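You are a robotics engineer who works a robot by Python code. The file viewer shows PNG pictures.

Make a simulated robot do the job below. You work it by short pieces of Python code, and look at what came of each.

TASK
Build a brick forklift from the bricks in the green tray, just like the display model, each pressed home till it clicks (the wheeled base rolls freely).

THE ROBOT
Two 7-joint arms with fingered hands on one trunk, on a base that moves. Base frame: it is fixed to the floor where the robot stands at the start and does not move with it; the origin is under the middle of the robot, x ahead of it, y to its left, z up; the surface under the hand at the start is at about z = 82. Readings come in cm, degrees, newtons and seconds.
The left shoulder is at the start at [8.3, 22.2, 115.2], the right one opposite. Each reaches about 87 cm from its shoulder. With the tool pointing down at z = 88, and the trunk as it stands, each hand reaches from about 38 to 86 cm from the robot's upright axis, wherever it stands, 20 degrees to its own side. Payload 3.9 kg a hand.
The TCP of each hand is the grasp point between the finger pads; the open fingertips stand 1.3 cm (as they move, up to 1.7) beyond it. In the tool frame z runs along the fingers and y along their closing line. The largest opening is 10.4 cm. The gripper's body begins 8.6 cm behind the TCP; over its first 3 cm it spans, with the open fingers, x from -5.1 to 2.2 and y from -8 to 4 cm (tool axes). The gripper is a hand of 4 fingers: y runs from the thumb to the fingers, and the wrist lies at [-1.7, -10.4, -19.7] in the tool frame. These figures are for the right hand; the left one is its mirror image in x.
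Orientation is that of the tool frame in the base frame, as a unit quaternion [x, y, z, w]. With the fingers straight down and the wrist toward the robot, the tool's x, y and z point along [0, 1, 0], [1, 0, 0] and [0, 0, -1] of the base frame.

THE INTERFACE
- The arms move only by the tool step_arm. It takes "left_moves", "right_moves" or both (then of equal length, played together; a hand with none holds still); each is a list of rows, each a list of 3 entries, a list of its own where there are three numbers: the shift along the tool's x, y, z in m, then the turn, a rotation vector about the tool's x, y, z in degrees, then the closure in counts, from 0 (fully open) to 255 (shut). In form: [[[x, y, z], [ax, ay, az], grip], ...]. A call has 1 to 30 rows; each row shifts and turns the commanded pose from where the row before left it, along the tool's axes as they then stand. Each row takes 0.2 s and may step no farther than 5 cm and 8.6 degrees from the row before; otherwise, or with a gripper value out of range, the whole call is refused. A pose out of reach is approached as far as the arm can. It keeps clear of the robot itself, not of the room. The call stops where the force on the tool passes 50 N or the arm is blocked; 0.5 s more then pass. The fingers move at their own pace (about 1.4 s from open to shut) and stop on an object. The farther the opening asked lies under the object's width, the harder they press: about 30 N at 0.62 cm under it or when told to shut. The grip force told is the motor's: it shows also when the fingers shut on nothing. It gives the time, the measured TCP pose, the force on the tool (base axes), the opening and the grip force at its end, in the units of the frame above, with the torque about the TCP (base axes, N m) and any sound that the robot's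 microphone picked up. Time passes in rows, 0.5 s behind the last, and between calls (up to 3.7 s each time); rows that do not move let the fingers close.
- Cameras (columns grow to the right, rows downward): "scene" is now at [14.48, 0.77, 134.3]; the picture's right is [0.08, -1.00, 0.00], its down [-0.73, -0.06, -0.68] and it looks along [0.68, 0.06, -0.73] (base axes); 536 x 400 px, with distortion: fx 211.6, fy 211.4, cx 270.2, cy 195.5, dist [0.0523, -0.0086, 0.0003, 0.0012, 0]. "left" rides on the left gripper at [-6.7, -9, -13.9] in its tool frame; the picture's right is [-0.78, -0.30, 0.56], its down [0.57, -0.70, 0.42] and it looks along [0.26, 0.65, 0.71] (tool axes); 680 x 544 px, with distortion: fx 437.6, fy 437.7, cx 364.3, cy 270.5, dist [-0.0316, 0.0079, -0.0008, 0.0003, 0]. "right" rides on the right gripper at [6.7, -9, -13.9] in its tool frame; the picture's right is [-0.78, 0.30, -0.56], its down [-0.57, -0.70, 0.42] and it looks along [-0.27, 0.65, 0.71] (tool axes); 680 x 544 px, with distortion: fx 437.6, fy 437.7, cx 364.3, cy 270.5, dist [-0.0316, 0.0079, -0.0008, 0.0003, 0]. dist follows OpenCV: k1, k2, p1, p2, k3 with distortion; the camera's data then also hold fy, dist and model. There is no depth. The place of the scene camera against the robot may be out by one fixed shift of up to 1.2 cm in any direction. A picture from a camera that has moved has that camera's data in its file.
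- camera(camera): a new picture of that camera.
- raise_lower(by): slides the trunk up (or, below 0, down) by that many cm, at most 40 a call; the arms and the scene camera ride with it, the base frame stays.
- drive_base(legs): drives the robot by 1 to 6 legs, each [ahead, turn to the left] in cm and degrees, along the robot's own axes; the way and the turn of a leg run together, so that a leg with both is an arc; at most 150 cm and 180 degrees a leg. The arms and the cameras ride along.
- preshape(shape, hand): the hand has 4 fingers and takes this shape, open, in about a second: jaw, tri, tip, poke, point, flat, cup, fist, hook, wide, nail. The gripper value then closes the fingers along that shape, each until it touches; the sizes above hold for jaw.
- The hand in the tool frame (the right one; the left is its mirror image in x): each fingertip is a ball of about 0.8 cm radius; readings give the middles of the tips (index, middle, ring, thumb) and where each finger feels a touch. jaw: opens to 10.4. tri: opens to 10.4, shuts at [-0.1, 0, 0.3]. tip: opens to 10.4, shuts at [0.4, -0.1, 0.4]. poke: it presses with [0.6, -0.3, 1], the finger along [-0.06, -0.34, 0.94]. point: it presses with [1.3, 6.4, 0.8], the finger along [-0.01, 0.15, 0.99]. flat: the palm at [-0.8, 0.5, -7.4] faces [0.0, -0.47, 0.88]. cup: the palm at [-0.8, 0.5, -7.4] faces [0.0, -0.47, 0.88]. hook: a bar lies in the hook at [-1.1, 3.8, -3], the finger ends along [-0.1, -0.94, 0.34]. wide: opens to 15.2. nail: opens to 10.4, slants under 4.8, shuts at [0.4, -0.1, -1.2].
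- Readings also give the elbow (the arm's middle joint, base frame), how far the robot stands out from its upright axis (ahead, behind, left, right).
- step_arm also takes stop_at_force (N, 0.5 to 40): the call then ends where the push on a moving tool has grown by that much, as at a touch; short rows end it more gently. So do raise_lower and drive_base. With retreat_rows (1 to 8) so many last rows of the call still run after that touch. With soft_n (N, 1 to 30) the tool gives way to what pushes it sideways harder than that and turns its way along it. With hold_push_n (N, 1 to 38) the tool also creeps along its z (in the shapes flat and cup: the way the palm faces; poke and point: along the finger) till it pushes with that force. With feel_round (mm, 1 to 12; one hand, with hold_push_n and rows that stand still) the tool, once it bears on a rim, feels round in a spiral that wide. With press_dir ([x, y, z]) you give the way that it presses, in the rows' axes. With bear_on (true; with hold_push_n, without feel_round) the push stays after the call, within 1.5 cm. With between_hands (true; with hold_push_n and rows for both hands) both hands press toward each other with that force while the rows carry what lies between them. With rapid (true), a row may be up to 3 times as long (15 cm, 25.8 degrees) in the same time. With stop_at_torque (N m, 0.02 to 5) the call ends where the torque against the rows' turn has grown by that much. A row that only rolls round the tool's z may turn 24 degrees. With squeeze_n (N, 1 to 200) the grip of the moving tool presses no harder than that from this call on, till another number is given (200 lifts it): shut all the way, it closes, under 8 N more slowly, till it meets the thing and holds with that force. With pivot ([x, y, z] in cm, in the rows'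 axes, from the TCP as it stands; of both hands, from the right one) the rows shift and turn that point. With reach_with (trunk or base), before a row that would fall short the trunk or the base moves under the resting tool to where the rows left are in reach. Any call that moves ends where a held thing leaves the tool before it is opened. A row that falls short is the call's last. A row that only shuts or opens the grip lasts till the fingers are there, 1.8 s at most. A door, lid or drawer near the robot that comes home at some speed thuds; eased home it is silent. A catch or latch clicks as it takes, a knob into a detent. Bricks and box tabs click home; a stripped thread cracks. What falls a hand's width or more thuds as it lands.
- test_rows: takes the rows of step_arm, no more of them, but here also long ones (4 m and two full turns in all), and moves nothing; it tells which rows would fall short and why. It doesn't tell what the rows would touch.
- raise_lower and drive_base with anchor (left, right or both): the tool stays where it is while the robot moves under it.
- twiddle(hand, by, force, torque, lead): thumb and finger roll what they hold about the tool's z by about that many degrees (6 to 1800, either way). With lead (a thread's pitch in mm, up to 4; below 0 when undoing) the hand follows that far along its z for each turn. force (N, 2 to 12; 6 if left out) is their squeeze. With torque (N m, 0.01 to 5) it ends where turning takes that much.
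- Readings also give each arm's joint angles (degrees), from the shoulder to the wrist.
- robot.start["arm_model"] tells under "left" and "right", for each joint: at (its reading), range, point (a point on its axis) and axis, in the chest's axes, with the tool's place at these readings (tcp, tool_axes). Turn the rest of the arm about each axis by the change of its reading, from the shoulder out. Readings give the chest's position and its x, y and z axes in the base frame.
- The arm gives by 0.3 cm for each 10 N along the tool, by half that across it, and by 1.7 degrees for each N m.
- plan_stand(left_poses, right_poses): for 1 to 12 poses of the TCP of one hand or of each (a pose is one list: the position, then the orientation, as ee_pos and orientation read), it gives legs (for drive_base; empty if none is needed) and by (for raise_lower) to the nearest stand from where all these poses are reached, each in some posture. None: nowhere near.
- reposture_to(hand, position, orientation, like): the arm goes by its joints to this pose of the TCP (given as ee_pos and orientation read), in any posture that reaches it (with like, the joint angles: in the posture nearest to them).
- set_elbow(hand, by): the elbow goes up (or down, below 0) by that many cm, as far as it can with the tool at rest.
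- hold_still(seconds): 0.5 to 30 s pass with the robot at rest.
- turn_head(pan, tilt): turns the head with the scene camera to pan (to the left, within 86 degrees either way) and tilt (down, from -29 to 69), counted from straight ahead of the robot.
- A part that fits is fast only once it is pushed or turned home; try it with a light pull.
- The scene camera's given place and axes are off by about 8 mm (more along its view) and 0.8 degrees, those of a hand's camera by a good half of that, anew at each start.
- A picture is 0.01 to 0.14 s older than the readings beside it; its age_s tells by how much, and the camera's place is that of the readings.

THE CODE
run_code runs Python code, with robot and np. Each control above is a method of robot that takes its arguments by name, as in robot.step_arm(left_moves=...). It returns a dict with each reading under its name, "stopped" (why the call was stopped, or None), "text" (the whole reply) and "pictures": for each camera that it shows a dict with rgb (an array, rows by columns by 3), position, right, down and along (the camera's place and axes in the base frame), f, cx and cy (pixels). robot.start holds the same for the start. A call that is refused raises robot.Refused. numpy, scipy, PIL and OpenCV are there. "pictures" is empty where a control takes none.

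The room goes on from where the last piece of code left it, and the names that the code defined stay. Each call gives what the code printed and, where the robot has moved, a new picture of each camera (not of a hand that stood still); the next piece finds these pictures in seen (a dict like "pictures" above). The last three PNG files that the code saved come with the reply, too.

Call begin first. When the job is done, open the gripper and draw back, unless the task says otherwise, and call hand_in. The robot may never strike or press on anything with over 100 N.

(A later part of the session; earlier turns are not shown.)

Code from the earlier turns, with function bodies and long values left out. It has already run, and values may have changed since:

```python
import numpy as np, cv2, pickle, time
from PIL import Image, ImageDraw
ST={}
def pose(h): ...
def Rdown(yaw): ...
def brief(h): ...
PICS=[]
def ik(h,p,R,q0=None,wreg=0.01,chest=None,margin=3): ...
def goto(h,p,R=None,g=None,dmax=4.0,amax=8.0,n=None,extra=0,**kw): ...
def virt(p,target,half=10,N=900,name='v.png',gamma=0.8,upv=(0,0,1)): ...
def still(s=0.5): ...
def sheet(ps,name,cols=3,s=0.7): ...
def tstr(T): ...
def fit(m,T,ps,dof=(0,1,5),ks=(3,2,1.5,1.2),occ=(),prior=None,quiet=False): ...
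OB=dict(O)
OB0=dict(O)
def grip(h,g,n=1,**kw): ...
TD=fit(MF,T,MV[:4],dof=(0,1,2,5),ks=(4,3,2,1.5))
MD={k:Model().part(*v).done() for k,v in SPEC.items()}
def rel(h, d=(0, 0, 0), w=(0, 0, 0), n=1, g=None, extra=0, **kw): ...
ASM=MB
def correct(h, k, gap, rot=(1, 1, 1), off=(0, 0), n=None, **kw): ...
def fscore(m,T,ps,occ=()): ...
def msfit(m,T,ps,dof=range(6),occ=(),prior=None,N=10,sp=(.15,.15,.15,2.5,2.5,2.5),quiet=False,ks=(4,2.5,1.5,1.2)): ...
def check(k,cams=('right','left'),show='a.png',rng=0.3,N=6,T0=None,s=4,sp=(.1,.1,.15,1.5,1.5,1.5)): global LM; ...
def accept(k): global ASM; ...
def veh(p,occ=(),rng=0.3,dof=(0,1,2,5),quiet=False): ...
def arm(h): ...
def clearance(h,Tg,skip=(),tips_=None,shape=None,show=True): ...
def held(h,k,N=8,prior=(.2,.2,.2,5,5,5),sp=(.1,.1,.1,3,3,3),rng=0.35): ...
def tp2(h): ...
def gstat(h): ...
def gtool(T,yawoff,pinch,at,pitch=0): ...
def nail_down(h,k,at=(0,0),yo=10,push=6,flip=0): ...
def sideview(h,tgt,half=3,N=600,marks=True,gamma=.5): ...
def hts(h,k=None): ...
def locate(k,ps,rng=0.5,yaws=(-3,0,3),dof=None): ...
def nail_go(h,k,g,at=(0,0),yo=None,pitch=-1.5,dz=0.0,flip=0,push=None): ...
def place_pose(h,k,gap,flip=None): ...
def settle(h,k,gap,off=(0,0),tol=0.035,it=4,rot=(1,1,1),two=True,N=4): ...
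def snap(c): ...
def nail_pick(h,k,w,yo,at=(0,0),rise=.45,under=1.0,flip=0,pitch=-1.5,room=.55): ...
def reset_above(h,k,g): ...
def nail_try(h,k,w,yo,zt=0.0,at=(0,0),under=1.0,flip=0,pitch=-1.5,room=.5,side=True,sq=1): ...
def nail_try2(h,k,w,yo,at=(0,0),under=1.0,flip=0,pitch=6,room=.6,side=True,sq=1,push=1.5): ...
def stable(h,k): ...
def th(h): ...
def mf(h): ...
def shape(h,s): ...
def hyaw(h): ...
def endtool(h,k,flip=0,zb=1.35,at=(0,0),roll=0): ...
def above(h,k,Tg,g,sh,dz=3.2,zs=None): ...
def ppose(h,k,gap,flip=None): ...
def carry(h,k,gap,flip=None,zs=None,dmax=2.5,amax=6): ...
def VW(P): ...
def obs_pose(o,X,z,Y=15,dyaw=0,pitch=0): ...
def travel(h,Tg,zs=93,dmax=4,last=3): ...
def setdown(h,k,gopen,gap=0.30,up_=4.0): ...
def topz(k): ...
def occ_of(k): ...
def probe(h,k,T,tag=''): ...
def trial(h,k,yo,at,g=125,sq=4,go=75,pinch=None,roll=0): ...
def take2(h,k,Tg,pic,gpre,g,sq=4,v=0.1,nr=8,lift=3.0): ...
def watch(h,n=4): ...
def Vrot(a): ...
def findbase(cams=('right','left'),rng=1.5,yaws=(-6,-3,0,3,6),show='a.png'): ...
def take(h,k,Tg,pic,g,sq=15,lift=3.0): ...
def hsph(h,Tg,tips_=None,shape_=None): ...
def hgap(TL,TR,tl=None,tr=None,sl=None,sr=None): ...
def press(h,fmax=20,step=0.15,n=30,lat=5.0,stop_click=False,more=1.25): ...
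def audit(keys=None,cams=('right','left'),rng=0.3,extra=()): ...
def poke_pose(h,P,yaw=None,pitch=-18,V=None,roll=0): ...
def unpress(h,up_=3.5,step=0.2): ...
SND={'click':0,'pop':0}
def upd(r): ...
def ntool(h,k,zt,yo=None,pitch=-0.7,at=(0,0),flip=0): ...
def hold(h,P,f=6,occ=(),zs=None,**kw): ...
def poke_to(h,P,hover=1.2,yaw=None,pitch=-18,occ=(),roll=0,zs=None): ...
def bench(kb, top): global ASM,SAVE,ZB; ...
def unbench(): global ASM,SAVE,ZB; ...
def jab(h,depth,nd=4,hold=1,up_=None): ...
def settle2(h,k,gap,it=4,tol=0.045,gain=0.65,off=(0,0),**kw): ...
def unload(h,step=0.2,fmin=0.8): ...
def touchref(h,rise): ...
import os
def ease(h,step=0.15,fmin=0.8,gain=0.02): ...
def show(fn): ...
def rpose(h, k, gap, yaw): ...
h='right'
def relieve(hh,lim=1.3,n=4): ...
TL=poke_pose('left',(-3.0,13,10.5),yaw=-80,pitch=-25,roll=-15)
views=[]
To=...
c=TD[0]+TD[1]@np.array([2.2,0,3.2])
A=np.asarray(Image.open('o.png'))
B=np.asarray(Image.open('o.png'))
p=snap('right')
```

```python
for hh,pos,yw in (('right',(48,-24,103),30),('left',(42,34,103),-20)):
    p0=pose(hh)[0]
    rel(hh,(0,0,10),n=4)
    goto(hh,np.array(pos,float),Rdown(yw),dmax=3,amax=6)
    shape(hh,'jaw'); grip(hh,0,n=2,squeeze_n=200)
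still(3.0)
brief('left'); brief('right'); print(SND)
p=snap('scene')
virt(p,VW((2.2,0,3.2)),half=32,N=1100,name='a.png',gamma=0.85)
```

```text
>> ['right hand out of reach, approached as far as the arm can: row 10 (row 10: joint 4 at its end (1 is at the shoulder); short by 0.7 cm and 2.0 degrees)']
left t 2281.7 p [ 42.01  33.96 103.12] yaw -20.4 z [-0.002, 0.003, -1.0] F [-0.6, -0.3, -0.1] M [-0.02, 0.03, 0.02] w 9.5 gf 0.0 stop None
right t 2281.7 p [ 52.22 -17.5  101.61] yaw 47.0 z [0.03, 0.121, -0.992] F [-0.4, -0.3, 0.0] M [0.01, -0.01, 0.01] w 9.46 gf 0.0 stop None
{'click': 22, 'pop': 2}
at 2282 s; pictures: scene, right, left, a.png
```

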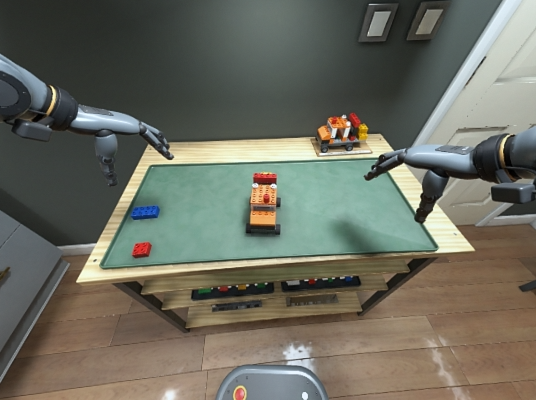

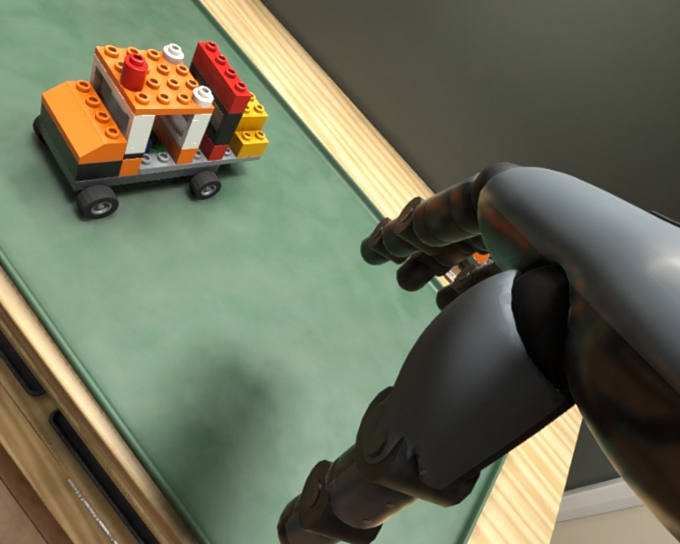

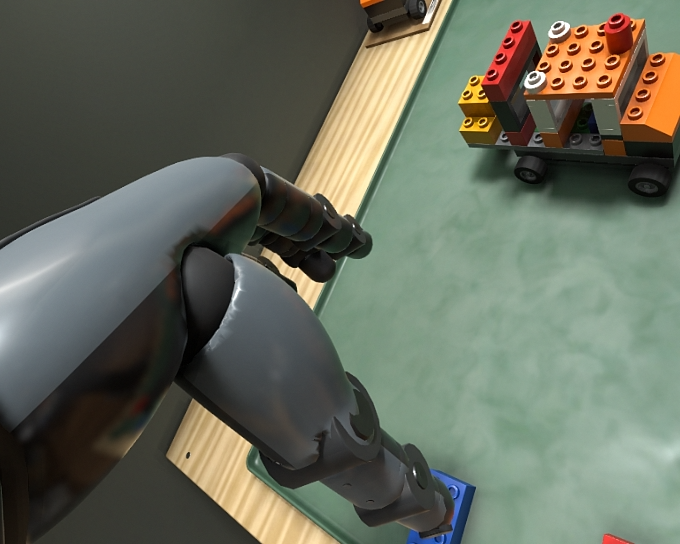

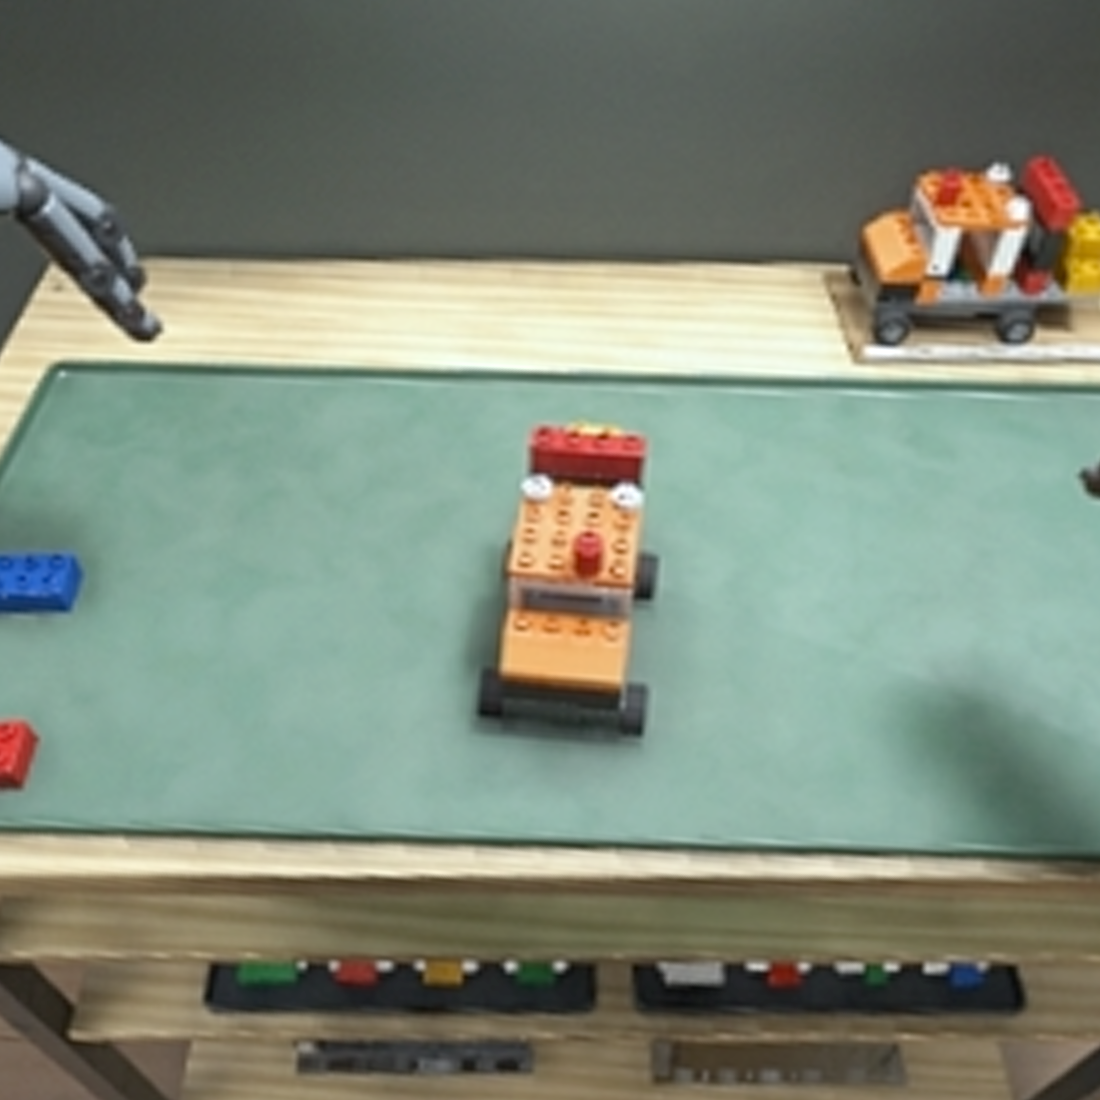

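Request:
hand_in()

```text
Handed in.
```

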